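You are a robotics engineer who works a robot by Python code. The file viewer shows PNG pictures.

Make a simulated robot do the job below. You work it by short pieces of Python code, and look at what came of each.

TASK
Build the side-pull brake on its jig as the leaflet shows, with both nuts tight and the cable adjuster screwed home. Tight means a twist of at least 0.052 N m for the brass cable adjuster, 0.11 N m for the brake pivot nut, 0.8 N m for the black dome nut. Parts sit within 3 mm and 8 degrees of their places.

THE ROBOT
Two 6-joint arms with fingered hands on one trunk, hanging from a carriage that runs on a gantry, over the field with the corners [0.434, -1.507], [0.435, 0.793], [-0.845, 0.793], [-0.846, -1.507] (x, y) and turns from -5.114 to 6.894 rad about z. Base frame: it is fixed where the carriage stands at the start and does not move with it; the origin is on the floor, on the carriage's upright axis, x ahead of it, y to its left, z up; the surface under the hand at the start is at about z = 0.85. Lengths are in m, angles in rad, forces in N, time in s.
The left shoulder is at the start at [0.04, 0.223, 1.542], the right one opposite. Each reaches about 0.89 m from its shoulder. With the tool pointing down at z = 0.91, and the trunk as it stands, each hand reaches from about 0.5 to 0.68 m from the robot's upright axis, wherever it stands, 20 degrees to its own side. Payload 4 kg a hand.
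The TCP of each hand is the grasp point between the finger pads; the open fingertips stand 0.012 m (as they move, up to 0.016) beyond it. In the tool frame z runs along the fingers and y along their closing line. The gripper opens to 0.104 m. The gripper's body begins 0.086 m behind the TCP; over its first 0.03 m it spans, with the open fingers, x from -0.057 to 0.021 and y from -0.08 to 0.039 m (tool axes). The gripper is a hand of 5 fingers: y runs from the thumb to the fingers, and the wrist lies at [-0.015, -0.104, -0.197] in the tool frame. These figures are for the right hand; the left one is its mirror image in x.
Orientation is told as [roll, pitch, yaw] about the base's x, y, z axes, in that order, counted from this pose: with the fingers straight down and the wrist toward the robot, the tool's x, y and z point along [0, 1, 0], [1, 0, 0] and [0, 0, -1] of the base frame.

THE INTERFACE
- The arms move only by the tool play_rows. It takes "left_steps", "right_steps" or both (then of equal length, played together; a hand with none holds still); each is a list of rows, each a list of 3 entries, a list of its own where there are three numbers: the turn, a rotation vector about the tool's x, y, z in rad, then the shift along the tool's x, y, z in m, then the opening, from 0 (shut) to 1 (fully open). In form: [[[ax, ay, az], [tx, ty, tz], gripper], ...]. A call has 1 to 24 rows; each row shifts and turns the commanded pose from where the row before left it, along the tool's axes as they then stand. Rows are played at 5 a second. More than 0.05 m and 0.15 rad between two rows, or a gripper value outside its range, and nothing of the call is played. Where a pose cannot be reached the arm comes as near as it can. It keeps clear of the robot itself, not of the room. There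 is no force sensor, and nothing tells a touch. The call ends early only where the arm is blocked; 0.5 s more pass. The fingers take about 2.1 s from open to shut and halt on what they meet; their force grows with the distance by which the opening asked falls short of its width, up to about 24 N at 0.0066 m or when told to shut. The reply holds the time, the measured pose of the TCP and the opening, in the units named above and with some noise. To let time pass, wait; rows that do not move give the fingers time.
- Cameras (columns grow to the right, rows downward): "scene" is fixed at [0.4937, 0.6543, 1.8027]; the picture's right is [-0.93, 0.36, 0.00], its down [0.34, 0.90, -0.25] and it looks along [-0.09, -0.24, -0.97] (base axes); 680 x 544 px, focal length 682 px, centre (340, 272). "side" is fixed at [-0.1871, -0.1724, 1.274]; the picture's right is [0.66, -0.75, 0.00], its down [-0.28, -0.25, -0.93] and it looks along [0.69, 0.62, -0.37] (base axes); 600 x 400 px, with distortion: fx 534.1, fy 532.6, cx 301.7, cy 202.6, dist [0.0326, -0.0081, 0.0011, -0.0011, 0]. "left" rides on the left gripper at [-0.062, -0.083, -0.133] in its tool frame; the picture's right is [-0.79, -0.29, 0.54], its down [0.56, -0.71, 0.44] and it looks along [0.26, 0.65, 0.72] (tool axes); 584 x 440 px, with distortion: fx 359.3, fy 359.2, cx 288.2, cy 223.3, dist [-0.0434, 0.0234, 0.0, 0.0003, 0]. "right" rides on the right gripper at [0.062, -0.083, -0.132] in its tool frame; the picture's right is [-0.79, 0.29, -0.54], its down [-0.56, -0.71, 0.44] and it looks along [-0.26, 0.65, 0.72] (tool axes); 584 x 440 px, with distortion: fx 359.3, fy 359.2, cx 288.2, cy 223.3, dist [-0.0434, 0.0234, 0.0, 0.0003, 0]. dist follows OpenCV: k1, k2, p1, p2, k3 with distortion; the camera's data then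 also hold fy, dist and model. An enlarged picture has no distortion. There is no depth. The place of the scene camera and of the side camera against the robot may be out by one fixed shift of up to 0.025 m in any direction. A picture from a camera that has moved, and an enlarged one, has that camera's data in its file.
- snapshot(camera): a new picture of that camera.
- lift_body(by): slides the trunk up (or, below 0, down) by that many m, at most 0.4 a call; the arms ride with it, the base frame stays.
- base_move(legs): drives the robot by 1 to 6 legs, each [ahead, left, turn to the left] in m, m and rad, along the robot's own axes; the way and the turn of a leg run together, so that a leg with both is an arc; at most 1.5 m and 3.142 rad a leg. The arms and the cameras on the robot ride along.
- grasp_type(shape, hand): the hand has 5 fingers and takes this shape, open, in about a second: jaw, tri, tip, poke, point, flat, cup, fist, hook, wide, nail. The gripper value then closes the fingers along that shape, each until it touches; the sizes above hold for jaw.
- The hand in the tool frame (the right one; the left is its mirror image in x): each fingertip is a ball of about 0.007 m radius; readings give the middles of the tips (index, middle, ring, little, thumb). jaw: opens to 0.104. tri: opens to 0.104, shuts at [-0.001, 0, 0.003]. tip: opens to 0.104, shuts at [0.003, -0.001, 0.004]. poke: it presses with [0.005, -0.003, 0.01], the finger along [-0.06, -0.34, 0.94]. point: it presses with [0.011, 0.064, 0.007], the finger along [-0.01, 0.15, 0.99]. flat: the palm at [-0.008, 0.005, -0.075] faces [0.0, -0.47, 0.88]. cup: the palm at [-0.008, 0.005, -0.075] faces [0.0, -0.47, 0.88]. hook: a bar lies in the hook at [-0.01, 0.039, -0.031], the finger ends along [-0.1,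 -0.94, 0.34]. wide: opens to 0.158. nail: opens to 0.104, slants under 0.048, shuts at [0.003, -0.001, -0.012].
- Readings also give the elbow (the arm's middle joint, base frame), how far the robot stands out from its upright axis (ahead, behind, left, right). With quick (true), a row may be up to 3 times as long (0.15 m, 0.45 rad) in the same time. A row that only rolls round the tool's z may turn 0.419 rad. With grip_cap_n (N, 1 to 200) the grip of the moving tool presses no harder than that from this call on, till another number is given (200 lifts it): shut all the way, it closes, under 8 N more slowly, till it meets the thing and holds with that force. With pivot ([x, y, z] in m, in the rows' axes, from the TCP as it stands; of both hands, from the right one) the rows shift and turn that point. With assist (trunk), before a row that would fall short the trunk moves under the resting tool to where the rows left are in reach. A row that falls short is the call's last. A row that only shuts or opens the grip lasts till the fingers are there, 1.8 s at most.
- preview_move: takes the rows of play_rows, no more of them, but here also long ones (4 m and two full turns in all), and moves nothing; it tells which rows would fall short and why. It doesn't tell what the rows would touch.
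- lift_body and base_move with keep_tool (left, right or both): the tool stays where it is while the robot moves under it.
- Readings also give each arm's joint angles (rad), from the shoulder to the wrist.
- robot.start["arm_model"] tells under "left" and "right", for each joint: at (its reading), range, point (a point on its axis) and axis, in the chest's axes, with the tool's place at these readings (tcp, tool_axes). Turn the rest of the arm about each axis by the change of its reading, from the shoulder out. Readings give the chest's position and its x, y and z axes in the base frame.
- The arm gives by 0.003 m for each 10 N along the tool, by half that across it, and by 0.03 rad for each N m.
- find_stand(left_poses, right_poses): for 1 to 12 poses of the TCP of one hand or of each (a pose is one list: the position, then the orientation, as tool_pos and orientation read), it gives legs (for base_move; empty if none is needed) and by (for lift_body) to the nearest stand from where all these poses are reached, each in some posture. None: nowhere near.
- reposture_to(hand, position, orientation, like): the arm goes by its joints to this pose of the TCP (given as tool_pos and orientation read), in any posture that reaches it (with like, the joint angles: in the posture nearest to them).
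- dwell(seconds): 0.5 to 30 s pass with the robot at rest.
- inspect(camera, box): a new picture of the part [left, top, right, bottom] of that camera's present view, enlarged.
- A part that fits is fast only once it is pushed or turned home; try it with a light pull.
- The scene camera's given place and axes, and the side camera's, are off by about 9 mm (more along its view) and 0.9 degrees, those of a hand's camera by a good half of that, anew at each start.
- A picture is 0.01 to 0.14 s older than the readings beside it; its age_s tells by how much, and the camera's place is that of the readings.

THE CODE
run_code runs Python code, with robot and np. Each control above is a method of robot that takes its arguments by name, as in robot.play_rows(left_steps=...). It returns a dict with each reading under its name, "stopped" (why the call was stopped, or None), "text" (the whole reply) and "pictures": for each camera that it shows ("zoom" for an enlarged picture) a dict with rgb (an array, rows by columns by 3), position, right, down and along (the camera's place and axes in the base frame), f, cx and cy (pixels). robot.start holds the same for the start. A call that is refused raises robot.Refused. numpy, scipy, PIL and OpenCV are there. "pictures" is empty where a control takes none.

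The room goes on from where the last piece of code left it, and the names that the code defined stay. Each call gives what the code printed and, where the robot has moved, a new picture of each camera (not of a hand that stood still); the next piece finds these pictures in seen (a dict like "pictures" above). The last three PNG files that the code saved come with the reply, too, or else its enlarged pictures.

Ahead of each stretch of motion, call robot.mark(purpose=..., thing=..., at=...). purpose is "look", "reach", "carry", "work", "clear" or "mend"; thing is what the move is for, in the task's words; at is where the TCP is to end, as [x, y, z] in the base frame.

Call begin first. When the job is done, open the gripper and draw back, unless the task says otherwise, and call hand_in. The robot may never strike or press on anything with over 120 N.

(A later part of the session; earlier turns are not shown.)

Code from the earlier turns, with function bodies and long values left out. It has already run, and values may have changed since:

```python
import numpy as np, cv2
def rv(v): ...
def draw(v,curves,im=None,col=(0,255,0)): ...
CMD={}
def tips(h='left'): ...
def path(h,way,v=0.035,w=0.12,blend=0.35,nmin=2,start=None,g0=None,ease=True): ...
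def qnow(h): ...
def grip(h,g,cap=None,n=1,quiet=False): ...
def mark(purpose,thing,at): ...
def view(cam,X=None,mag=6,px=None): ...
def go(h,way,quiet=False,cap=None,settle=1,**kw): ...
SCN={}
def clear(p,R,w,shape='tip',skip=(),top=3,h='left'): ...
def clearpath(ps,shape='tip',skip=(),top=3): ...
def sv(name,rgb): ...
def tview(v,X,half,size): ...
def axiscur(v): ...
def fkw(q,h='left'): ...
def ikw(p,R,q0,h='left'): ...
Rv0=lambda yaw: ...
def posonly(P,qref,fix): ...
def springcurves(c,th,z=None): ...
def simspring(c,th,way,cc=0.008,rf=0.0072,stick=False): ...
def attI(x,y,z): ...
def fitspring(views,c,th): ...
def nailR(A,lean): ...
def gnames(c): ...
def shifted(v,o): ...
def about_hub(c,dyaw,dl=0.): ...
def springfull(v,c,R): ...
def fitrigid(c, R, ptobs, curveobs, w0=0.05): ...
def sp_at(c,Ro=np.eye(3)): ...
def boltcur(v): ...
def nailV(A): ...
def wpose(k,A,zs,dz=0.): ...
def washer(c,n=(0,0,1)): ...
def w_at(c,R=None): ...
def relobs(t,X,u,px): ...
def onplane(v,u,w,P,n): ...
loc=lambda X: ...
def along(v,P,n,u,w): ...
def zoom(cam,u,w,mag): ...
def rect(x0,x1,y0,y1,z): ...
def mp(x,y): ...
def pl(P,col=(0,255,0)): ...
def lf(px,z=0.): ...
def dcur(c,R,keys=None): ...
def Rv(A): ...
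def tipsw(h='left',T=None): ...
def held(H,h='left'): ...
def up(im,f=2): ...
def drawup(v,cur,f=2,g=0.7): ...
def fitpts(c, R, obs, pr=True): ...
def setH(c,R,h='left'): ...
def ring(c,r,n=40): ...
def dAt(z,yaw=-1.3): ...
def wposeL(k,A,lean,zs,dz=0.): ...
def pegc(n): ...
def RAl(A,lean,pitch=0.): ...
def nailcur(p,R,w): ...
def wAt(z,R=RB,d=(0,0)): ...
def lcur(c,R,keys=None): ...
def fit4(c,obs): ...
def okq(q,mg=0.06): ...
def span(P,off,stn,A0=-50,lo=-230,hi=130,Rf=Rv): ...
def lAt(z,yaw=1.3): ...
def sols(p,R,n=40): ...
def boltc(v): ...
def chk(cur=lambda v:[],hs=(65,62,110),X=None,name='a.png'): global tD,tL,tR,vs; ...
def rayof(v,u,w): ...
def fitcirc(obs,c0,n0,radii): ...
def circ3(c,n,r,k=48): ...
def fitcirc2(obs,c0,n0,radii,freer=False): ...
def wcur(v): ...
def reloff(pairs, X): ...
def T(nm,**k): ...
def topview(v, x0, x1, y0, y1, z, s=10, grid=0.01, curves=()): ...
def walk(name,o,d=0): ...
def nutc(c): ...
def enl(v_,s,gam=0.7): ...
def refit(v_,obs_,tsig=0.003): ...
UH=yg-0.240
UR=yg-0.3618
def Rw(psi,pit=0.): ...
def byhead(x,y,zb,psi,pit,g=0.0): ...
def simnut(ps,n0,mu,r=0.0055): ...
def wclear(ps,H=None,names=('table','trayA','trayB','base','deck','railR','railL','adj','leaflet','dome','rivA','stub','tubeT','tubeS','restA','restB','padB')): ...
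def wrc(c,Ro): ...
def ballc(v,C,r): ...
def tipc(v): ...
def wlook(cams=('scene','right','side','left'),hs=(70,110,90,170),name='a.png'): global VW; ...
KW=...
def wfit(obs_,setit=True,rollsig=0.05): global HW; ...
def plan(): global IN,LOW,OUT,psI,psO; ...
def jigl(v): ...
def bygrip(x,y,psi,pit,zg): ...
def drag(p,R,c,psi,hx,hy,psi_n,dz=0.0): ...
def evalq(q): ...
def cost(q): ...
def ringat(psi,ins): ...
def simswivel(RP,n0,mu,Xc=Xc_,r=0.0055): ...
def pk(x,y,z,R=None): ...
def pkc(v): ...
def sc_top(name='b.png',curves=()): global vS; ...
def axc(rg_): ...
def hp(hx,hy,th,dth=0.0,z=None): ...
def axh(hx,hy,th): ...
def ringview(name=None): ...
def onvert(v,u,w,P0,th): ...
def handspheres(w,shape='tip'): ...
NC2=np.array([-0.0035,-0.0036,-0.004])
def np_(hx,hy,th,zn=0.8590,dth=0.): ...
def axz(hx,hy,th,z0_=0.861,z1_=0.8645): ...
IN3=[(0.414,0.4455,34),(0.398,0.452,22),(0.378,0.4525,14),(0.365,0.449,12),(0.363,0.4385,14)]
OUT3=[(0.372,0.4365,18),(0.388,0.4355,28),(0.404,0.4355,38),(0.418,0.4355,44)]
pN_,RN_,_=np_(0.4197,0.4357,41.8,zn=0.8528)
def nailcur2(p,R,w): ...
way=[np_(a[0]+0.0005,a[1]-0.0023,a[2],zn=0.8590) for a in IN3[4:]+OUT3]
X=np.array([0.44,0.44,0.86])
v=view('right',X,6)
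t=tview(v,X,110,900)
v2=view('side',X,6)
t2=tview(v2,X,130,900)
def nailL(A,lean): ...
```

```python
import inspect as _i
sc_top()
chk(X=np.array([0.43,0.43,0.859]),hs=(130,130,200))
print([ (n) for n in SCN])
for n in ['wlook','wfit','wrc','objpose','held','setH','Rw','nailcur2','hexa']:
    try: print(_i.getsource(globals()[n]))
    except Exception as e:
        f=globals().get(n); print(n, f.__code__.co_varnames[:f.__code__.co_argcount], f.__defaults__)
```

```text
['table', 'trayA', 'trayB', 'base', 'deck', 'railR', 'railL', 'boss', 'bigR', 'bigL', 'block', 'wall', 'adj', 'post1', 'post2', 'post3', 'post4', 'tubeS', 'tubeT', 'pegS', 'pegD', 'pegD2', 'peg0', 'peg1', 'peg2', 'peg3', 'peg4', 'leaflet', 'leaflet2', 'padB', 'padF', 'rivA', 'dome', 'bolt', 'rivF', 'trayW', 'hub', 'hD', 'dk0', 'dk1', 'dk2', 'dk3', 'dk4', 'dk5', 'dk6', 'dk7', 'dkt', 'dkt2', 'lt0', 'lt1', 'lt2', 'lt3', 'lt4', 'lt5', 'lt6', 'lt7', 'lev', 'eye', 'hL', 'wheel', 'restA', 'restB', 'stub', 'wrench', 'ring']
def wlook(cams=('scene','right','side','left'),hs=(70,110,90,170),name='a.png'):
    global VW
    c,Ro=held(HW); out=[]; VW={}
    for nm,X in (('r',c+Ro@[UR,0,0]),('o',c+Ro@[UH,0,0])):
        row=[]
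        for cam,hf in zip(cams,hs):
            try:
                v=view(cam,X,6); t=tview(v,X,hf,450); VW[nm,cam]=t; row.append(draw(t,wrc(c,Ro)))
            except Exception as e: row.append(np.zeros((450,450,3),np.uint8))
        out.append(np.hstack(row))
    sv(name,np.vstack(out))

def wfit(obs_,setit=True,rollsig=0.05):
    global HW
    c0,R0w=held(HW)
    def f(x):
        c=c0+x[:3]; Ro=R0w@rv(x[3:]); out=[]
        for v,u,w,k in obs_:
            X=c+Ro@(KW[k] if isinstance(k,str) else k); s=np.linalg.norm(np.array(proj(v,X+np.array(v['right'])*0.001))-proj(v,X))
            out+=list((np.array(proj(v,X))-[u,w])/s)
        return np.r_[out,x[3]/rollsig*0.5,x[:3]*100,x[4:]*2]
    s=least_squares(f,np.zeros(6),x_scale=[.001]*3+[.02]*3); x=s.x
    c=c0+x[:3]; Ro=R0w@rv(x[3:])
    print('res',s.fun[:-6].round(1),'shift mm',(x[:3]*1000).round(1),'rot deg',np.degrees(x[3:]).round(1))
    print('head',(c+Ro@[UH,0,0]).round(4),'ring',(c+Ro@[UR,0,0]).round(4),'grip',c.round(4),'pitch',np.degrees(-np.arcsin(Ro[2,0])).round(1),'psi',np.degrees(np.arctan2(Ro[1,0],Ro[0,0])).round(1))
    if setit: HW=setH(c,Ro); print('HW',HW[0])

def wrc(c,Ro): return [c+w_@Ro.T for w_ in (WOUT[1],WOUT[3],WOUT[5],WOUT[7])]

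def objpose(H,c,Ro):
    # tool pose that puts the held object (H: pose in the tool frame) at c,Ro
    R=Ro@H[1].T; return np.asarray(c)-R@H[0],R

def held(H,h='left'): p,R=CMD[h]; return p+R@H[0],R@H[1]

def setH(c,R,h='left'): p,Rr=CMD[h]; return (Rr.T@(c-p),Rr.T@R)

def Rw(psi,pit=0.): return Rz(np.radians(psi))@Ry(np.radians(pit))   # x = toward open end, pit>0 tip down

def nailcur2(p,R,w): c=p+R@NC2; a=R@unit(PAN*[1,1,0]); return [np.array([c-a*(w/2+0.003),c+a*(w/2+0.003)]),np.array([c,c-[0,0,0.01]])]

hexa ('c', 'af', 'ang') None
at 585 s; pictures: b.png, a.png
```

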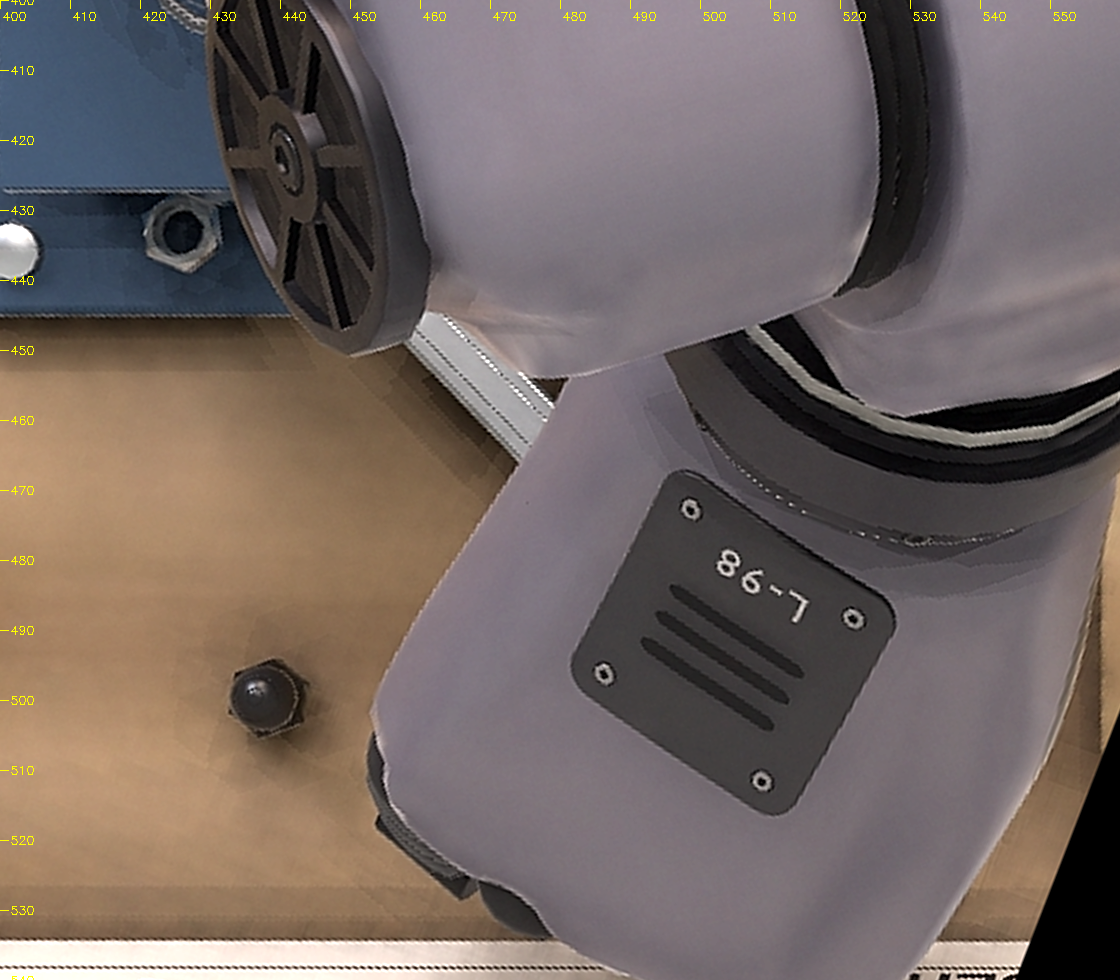

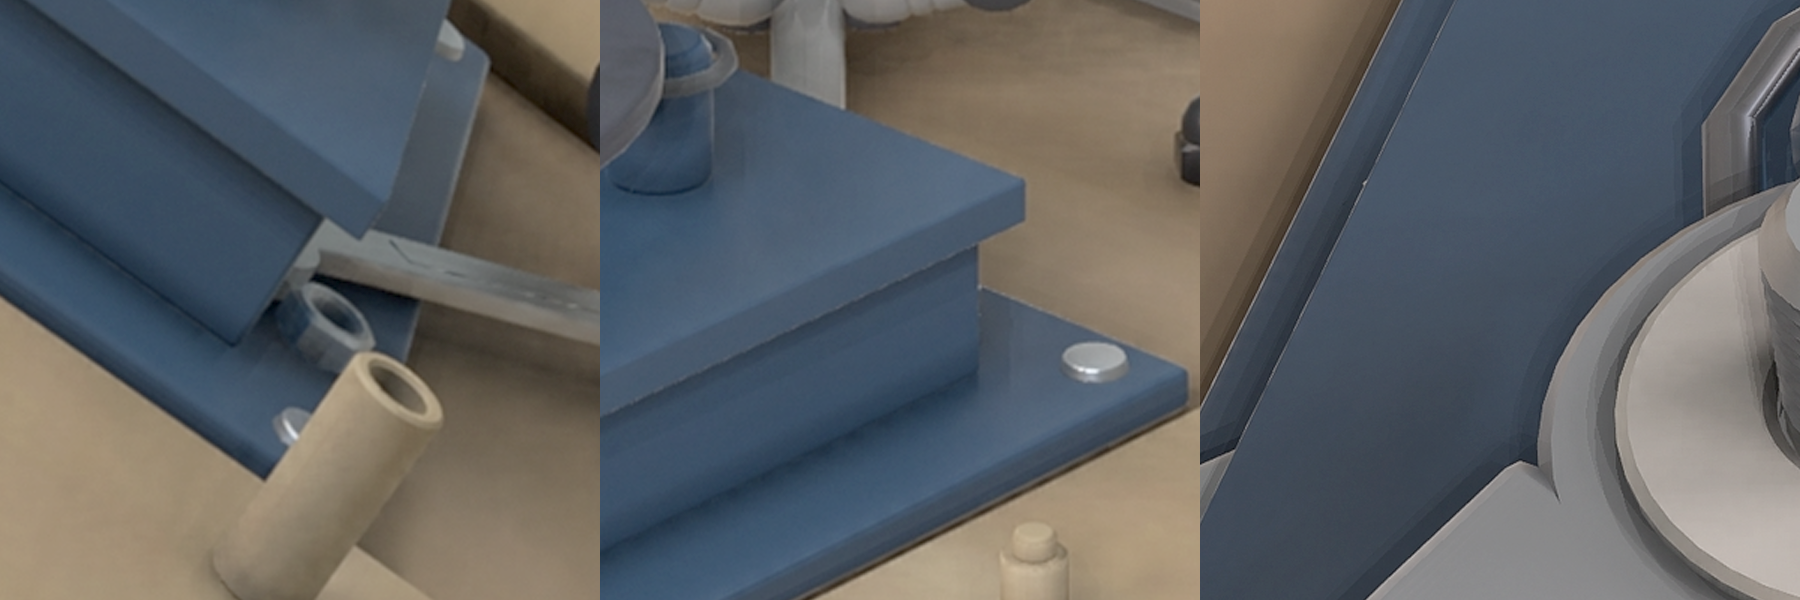

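```python
mark('work','pivot nut',np_(0.4250,0.4335,44,0.859)[0])
r=go('left',[np_(0.4250,0.4335,44,0.859)],v=0.0025,w=0.03)
sc_top()
chk(X=np.array([0.435,0.428,0.859]),hs=(110,130,200))
```

```text
left262 t 586.7 cmd [0.4983 0.5003 0.855 ] rpy [  0.   -0.1 -35.2] w 0.0051 | read-cmd [-3.4  2.8 -0.1] fk-cmd [-1.9  2.2 -0.2] rot [-1. -1.  0.]
at 587 s; pictures: scene, left, side, b.png, a.png
```

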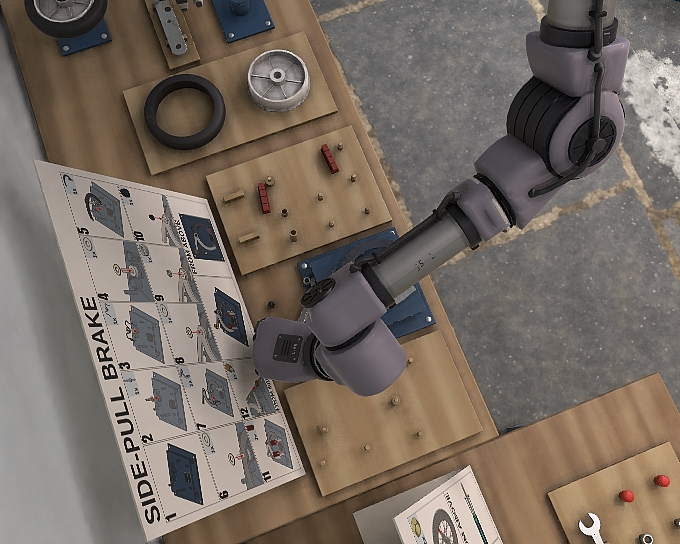

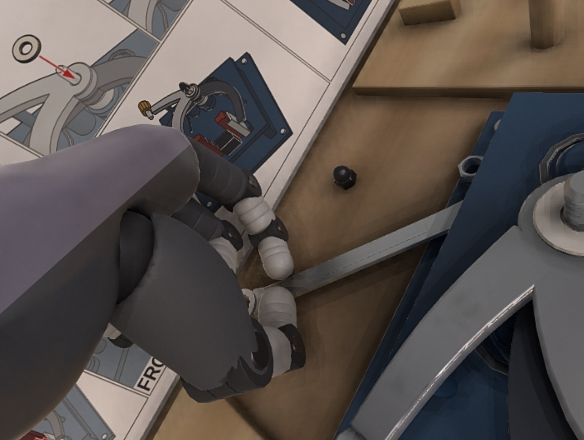

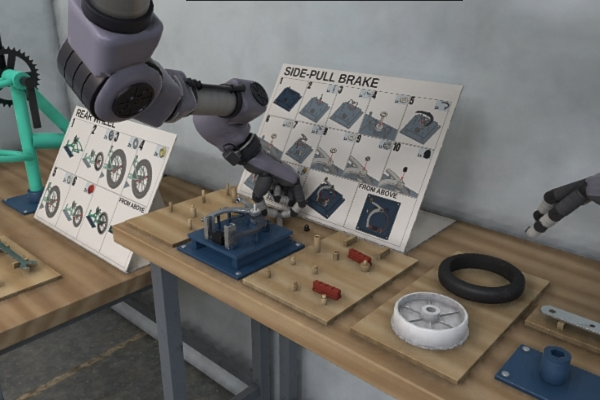

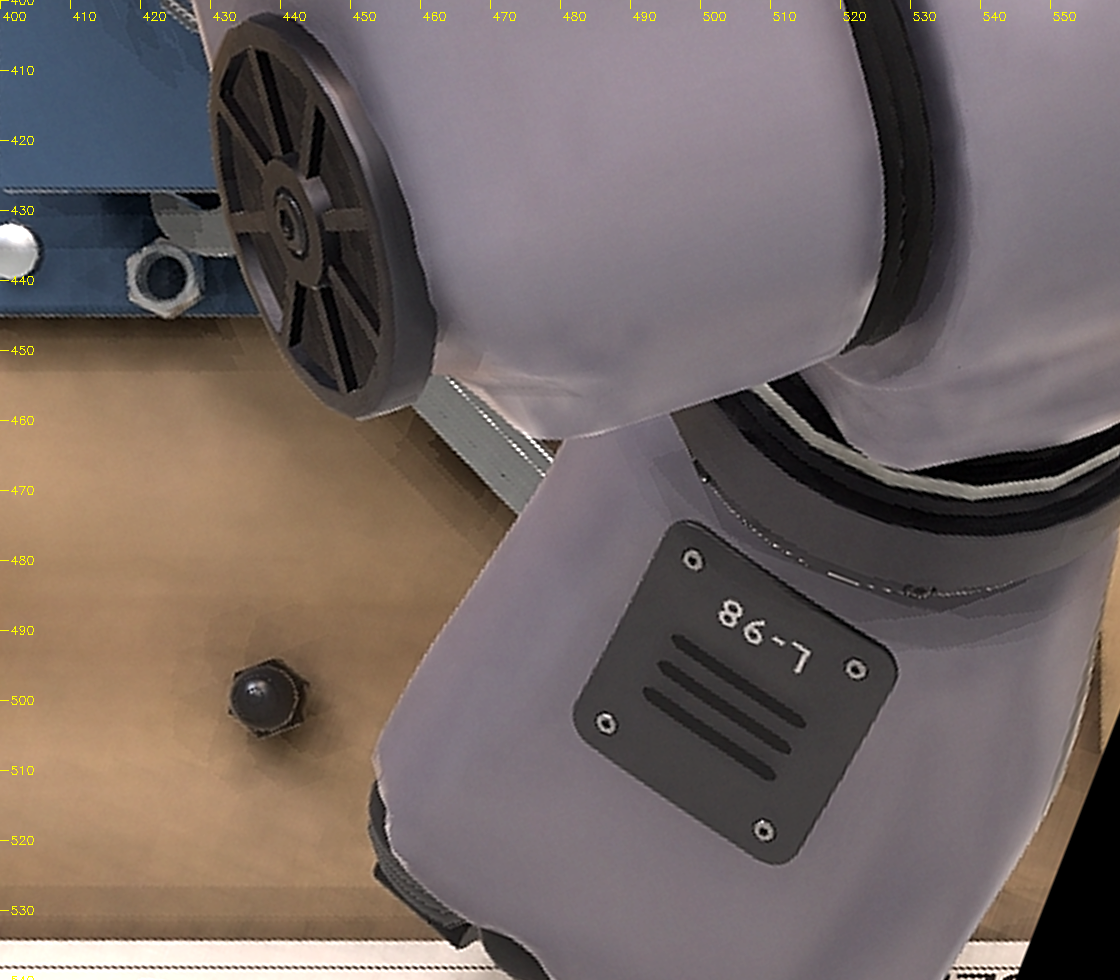

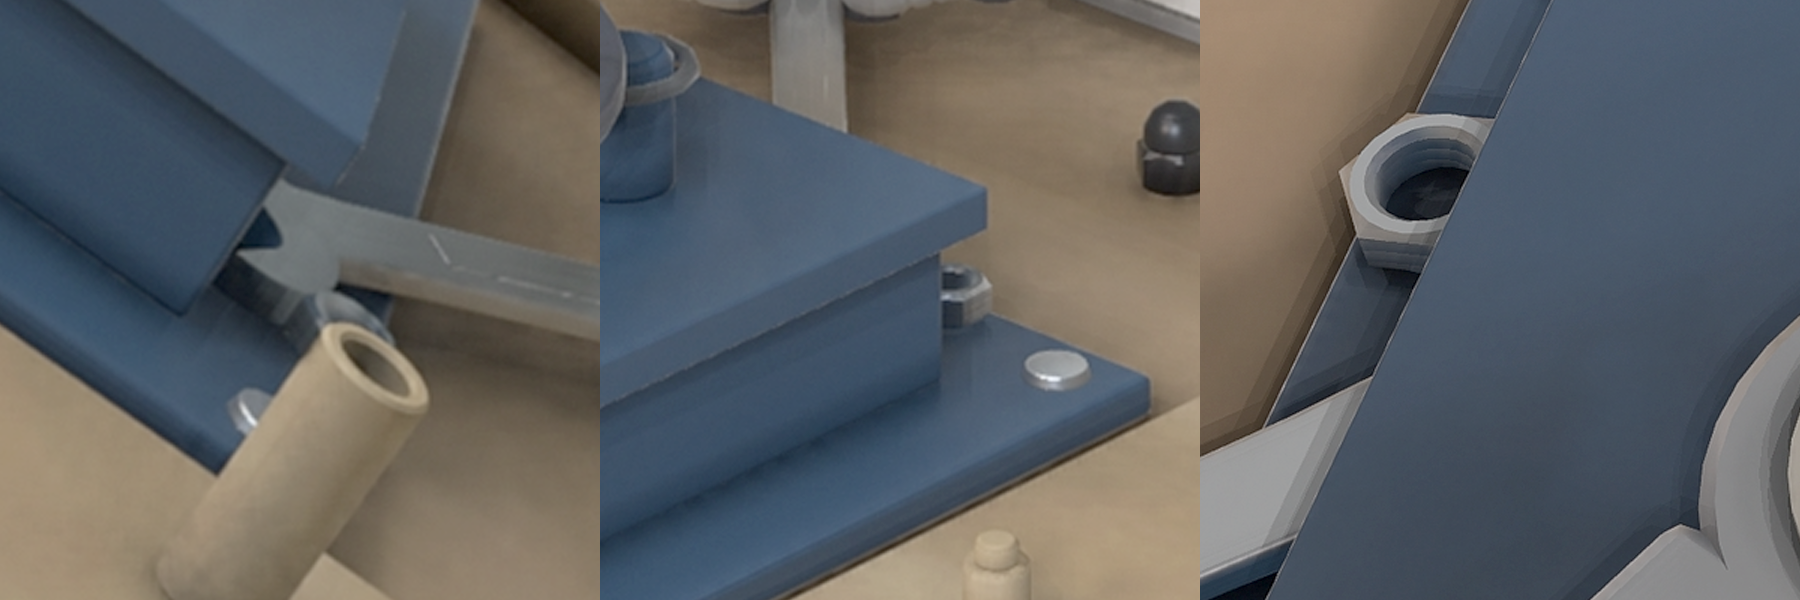

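```python
for (hx,hy,th) in [(0.433,0.447,48),(0.436,0.447,50),(0.438,0.448,52),(0.436,0.446,46)]:
    e=np.array([np.cos(np.radians(th)),np.sin(np.radians(th)),0])
    rg=np.array([hx,hy,0])+0.1218*e
    R=nailV(th-90)
    out=[]
    for L in (0.095,0.075,0.057):
        g_=np.array([hx,hy,0.8545])+L*e
        out.append(clear(g_-R@NC2,R,0.0145,'nail',skip=('wrench','ring','table')))
    print(hx,hy,th,'ring',rg.round(4)); 
    for o in out: print('   ',o)
print(qnow('left'))
```

```text
0.433 0.447 48 ring [0.5145 0.5375 0.    ]
    [(4.9, 'ring', 'leaflet'), (7.4, 'little', 'leaflet'), (7.8, 'index', 'leaflet')]
    [(7.5, 'thumb', 'base'), (11.0, 'thumb', 'eye'), (11.2, 'thumb', 'deck')]
    [(0.9, 'thumb', 'deck'), (1.6, 'thumb', 'eye'), (3.0, 'thumb', 'base')]
0.436 0.447 50 ring [0.5143 0.5403 0.    ]
    [(4.8, 'ring', 'leaflet'), (6.5, 'index', 'leaflet'), (7.7, 'middle', 'leaflet')]
    [(7.7, 'thumb', 'base'), (11.2, 'thumb', 'eye'), (11.3, 'thumb', 'deck')]
    [(1.5, 'thumb', 'deck'), (2.2, 'thumb', 'eye'), (3.0, 'thumb', 'base')]
0.438 0.448 52 ring [0.513 0.544 0.   ]
    [(5.7, 'ring', 'leaflet'), (6.2, 'index', 'leaflet'), (8.1, 'middle', 'leaflet')]
    [(7.3, 'thumb', 'base'), (10.6, 'thumb', 'eye'), (10.7, 'thumb', 'deck')]
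    [(1.2, 'thumb', 'deck'), (1.4, 'thumb', 'eye'), (3.0, 'thumb', 'base')]
0.436 0.446 46 ring [0.5206 0.5336 0.    ]
    [(-0.1, 'ring', 'leaflet'), (1.9, 'little', 'leaflet'), (3.8, 'middle', 'leaflet')]
    [(11.5, 'thumb', 'base'), (12.0, 'ring', 'leaflet'), (13.9, 'little', 'leaflet')]
    [(3.9, 'thumb', 'base'), (5.6, 'thumb', 'deck'), (6.9, 'thumb', 'eye')]
[ 0.061  0.648  1.237  1.229 -0.981 -1.066]
at 587 s; pictures: none, as the robot has not moved
```

```python
res=[]
for hx in (0.434,0.438,0.442,0.446):
  for hy in (0.443,0.446,0.450):
    if np.hypot(hx-0.4397,hy-0.4233)<0.0195: continue
    for th in (46,50,54,58):
        e=np.array([np.cos(np.radians(th)),np.sin(np.radians(th)),0])
        rg=np.array([hx,hy,0])+0.1218*e
        if rg[0]+0.0085>0.530 or rg[1]+0.0085>0.554: continue
        R=nailV(th-90)
        c1=clear(np.array([hx,hy,0.8545])+0.095*e-R@NC2,R,0.0145,'nail',skip=('wrench','ring','table'))[0]
        c2=clear(np.array([hx,hy,0.8555])+0.060*e-R@NC2,R,0.0145,'nail',skip=('wrench','ring','table'))[0]
        res.append((min(c1[0],c2[0]),hx,hy,th,c1,c2))
for r_ in sorted(res,reverse=True)[:8]: print(r_)
```

```text
(4.2, 0.442, 0.446, 54, (4.2, 'index', 'leaflet'), (4.3, 'thumb', 'eye'))
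(4.2, 0.442, 0.443, 54, (4.2, 'index', 'leaflet'), (4.6, 'thumb', 'base'))
(3.1, 0.438, 0.45, 50, (3.1, 'ring', 'leaflet'), (3.9, 'thumb', 'eye'))
(3.1, 0.438, 0.446, 50, (3.1, 'ring', 'leaflet'), (4.7, 'thumb', 'base'))
(3.1, 0.438, 0.443, 50, (3.1, 'ring', 'leaflet'), (4.7, 'thumb', 'base'))
(2.0, 0.434, 0.443, 50, (6.6, 'ring', 'leaflet'), (2.0, 'thumb', 'deck'))
(1.7, 0.434, 0.45, 46, (1.7, 'ring', 'leaflet'), (4.8, 'thumb', 'eye'))
(1.7, 0.434, 0.446, 46, (1.7, 'ring', 'leaflet'), (4.9, 'thumb', 'base'))
at 587 s; pictures: none, as the robot has not moved
```

```python
mark('carry','wrench',np_(0.4405,0.444,53,0.8535)[0])
way=[np_(0.4295,0.4415,47,0.859),np_(0.4405,0.444,53,0.858),np_(0.4405,0.444,53,0.8535)]
ps=path('left',way,v=0.006,w=0.05)
print(clearpath(ps,'nail',skip=('wrench','ring','table')))
r=go('left',way,v=0.006,w=0.05)
r=grip('left',0.14,cap=200)
sc_top()
chk(X=np.array([0.46,0.47,0.857]),hs=(250,250,290))
```

```text
[(4.4, 'ring', 'leaflet', 6), (6.5, 'index', 'leaflet', 6), (6.5, 'middle', 'leaflet', 6)]
left263 t 588.7 cmd [0.5024 0.5214 0.8495] rpy [ -0.1  -0.2 -26. ] w 0.0059 | read-cmd [-1.3  4.  -0.2] fk-cmd [-0.7  1.4 -0.1] rot [-4. -3.  5.] 
left264 t 590.2 cmd [0.5024 0.5214 0.8495] rpy [ -0.1  -0.1 -26. ] w 0.0144 | read-cmd [-0.8  4.4 -1.8] fk-cmd [-1.3  1.9 -0.7] rot [-3. -1.  5.]
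at 590 s; pictures: scene, left, side, b.png, a.png
```

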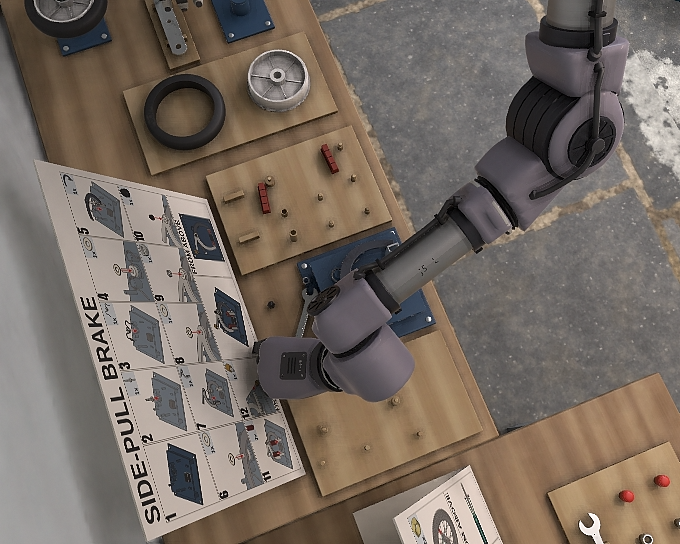

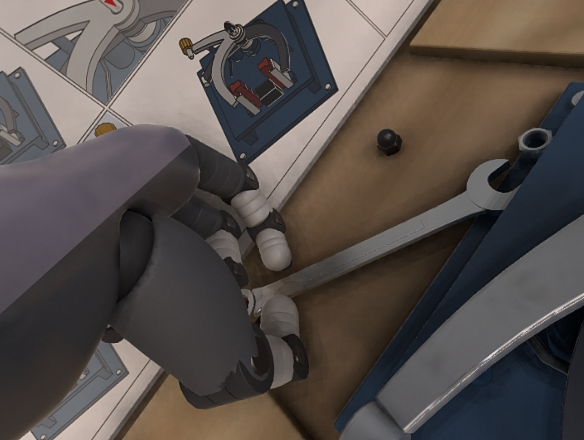

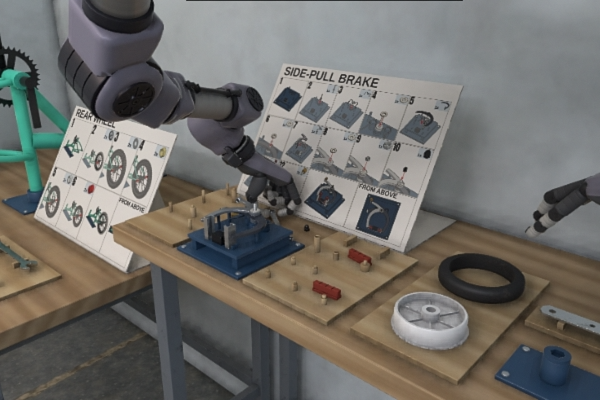

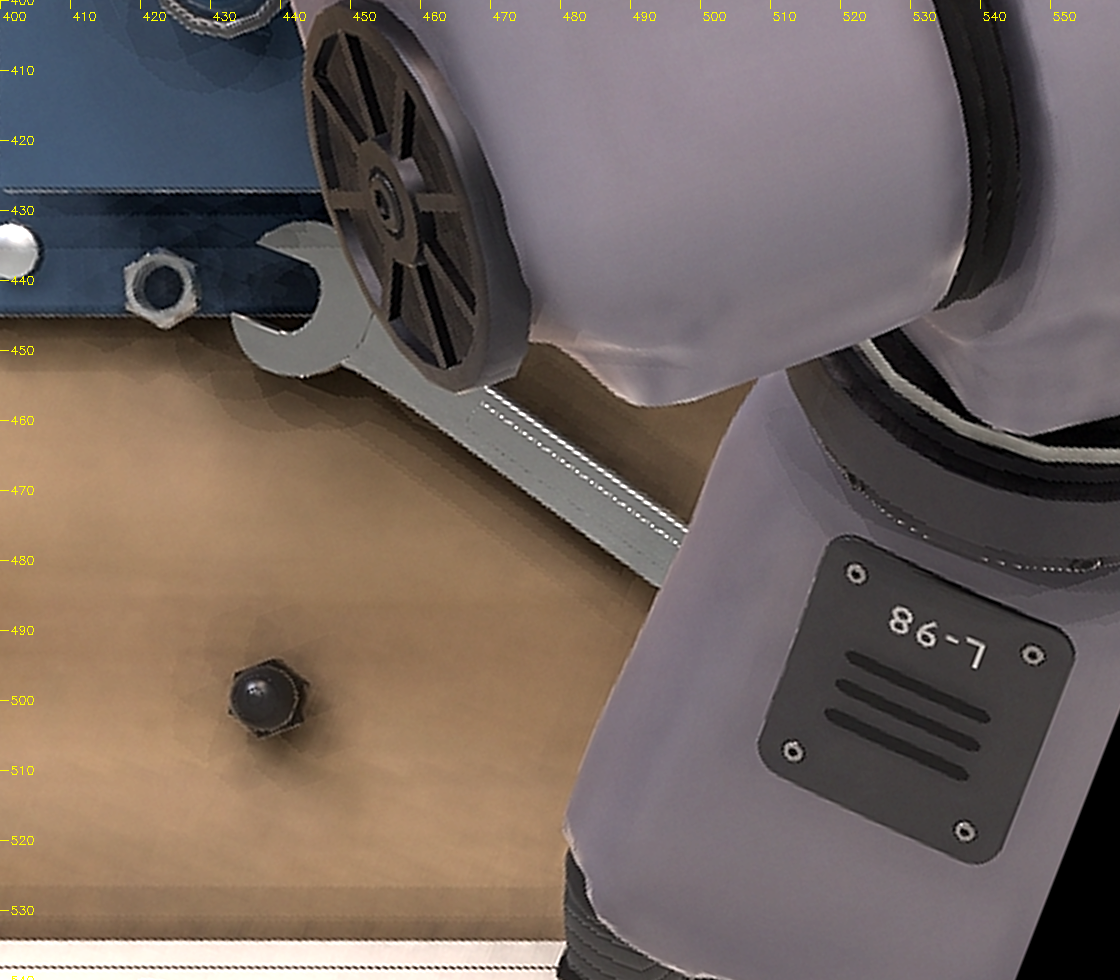

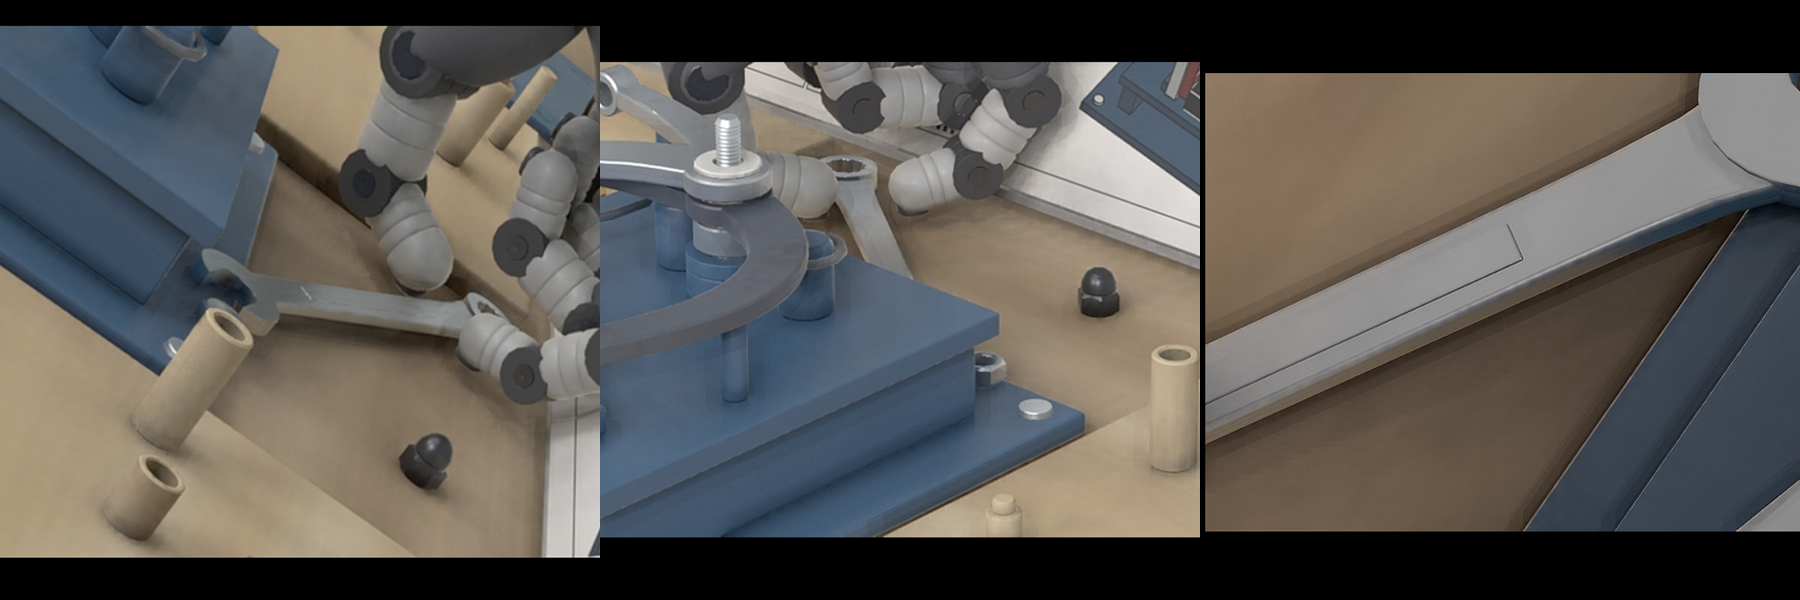

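```python
LG=0.059
p1,R1,_=np_(0.4433,0.4418,55,0.8552)
p0,R0_=CMD['left']
mark('reach','wrench',p1)
way=[(p0+(p1-p0)*0.15+[0,0,0.001],R0_,0.14),(p1,R1,0.14)]
ps=path('left',way,v=0.012,w=0.05)
print(clearpath(ps,'nail',skip=('wrench','ring')))
r=go('left',way,v=0.012,w=0.05)
Xg=CMD['left'][0]+CMD['left'][1]@NC2
chk(lambda v:nailcur2(*CMD['left'],0.0145),X=Xg,hs=(130,130,200))
```

```text
[(3.2, 'thumb', 'table', 0), (4.2, 'thumb', 'base', 5), (4.2, 'thumb', 'deck', 5)]
left265 t 591.9 cmd [0.4819 0.4918 0.8512] rpy [ -0.1  -0.1 -24. ] w 0.0145 | read-cmd [-1.6  3.  -0.4] fk-cmd [-0.2  0.4  0.2] rot [-2. -1.  4.]
at 592 s; pictures: scene, left, side, a.png
```

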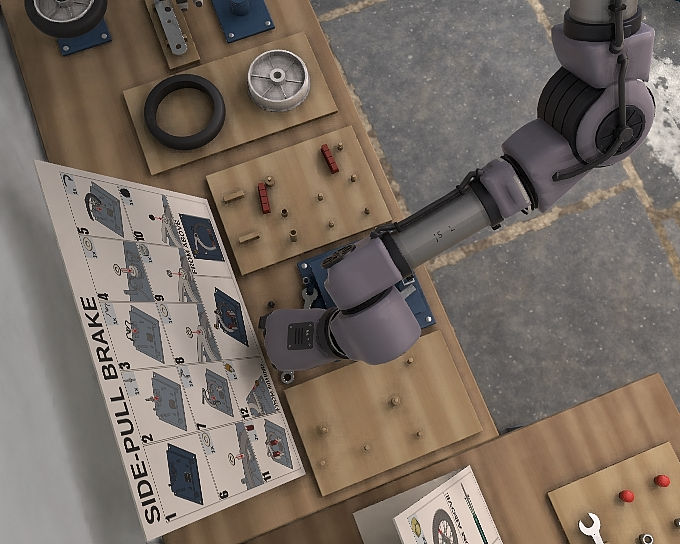

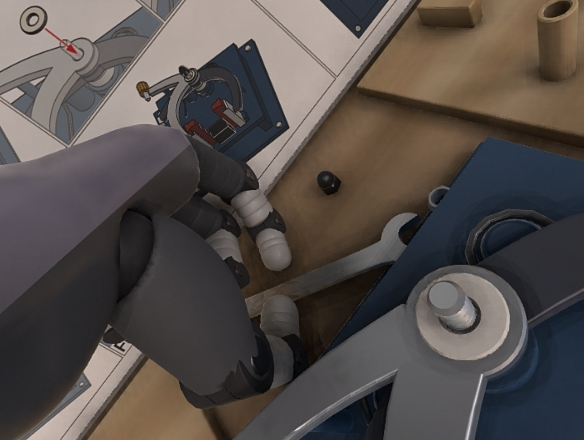

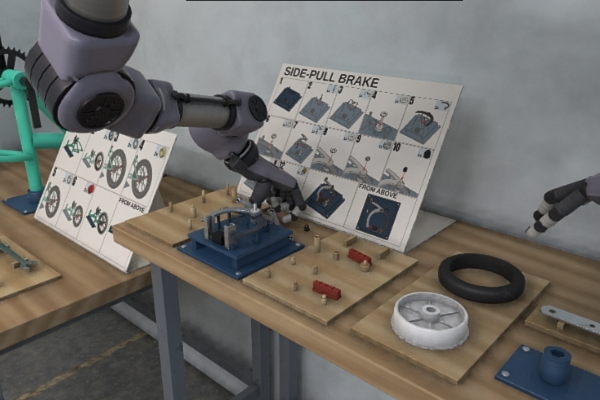

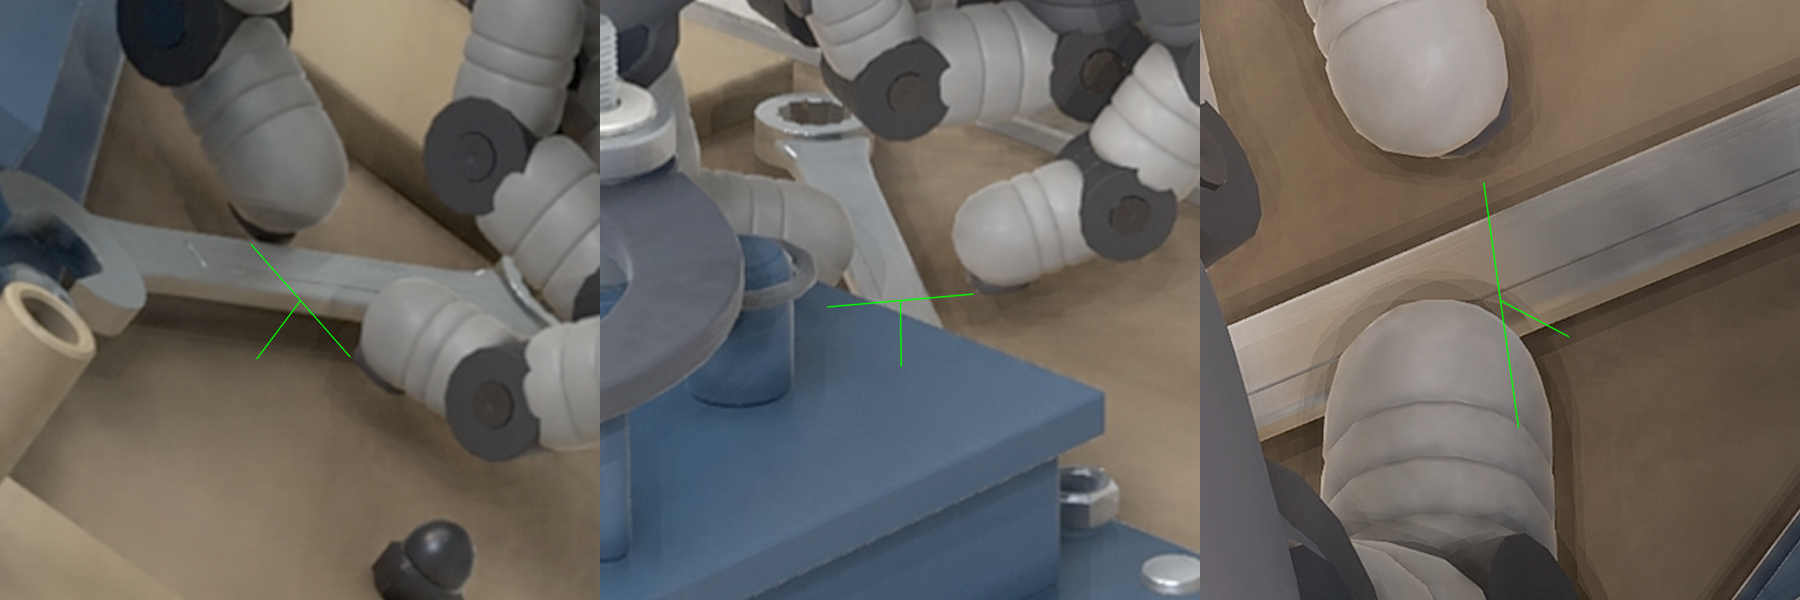

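```python
p1,R1,_=np_(0.4433,0.4418,55,0.8546)
r=go('left',[(p1,R1,0.14)],v=0.003)
r=grip('left',0.0,cap=7,n=3)
mark('carry','wrench',p1+[0.002,0.002,0.012])
r=go('left',[(p1+[0.002,0.002,0.012],R1,0.0)],v=0.004)
Xg=CMD['left'][0]+CMD['left'][1]@NC2
chk(lambda v:nailcur2(*CMD['left'],0.005),X=Xg,hs=(250,250,290))
```

```text
left266 t 592.8 cmd [0.4819 0.4918 0.8506] rpy [ -0.1  -0.1 -24. ] w 0.0145 | read-cmd [-1.6  2.8 -1.4] fk-cmd [-1.3  1.5 -0.6] rot [-2. -1.  4.] 
left267 t 595.1 cmd [0.4819 0.4918 0.8506] rpy [ -0.1  -0.1 -24.1] w 0.0057 | read-cmd [-1.6  3.4 -1.2] fk-cmd [-0.7  1.   0. ] rot [-2. -1.  3.] 
left268 t 596.6 cmd [0.4839 0.4938 0.8626] rpy [ -0.1  -0.2 -23.9] w 0.0056 | read-cmd [-1.4  1.6 -1.2] fk-cmd [-1.3  0.1 -0.7] rot [-2. -2.  5.]
at 597 s; pictures: scene, left, side, a.png
```

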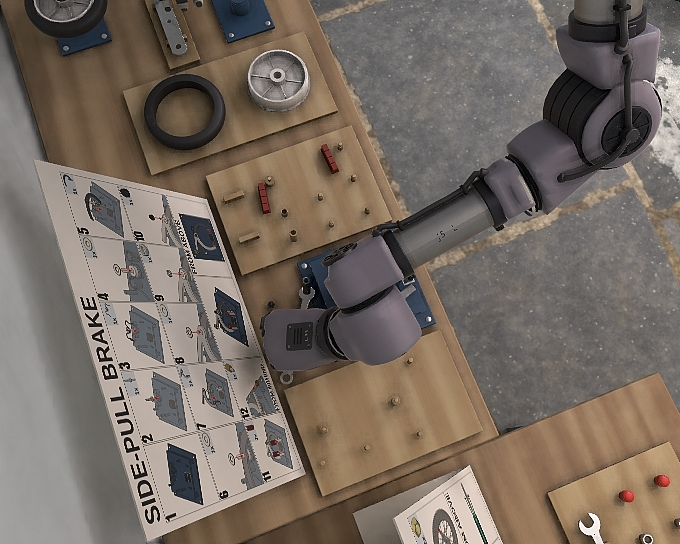

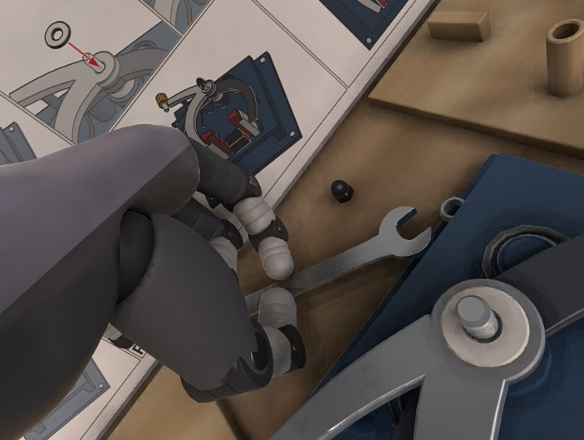

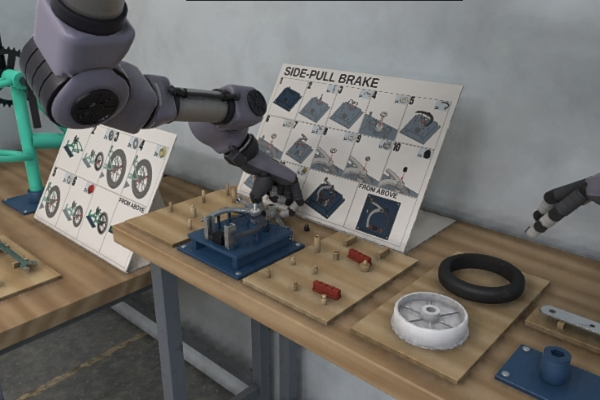

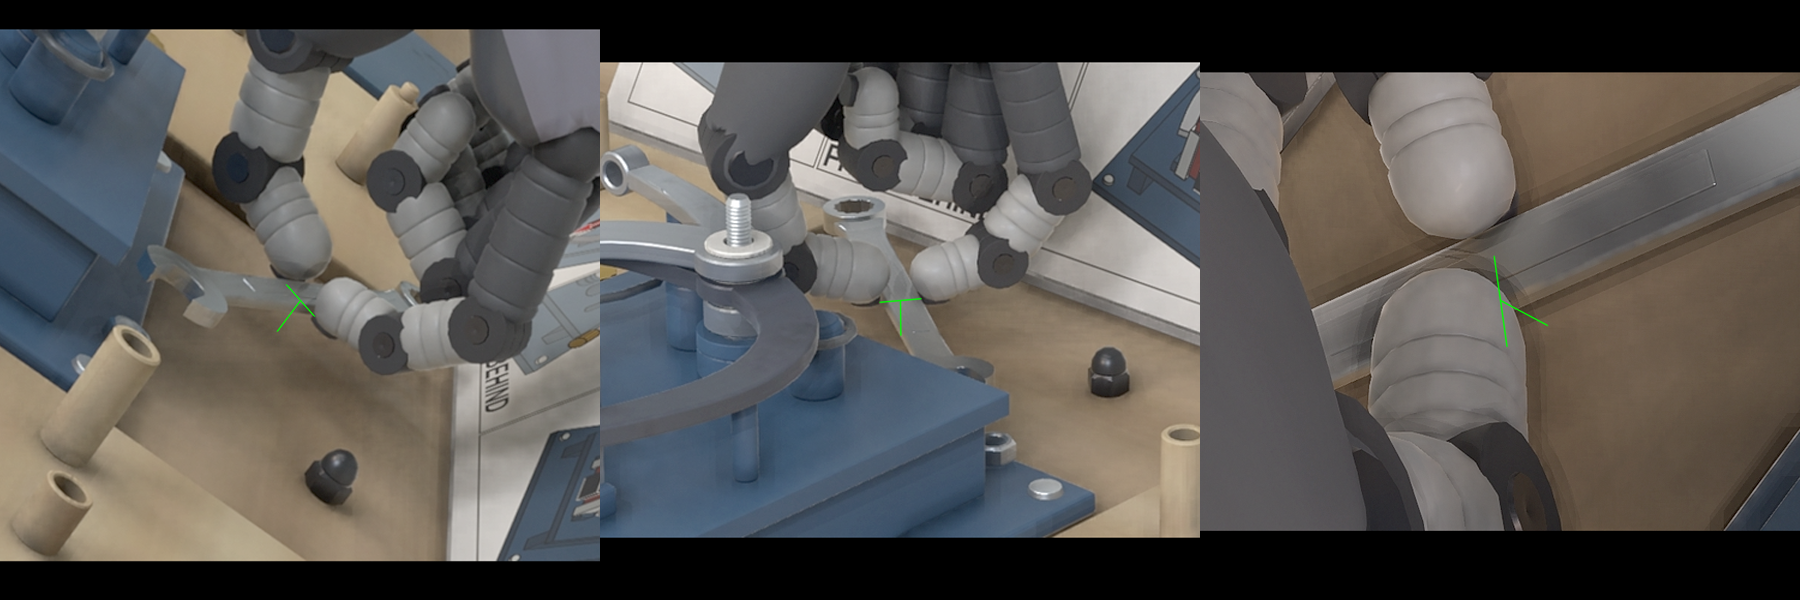

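```python
print(UH,UR,KW)
Xg=CMD['left'][0]+CMD['left'][1]@NC2
Ro=Rw(55-180,0)
head=Xg+Ro@[LG,0,0]+[-0.0008,0.001,0.0015]
HW=setH(head-Ro@[UH,0,0],Ro)
wlook()
```

```text
0.07450000000000001 -0.04730000000000001 {'ring': array([-0.0473, -0.0002,  0.0028]), 'tp': array([0.0807, 0.0083, 0.0019]), 'tm': array([ 0.0833, -0.0022,  0.0019])}
at 597 s; pictures: a.png
```

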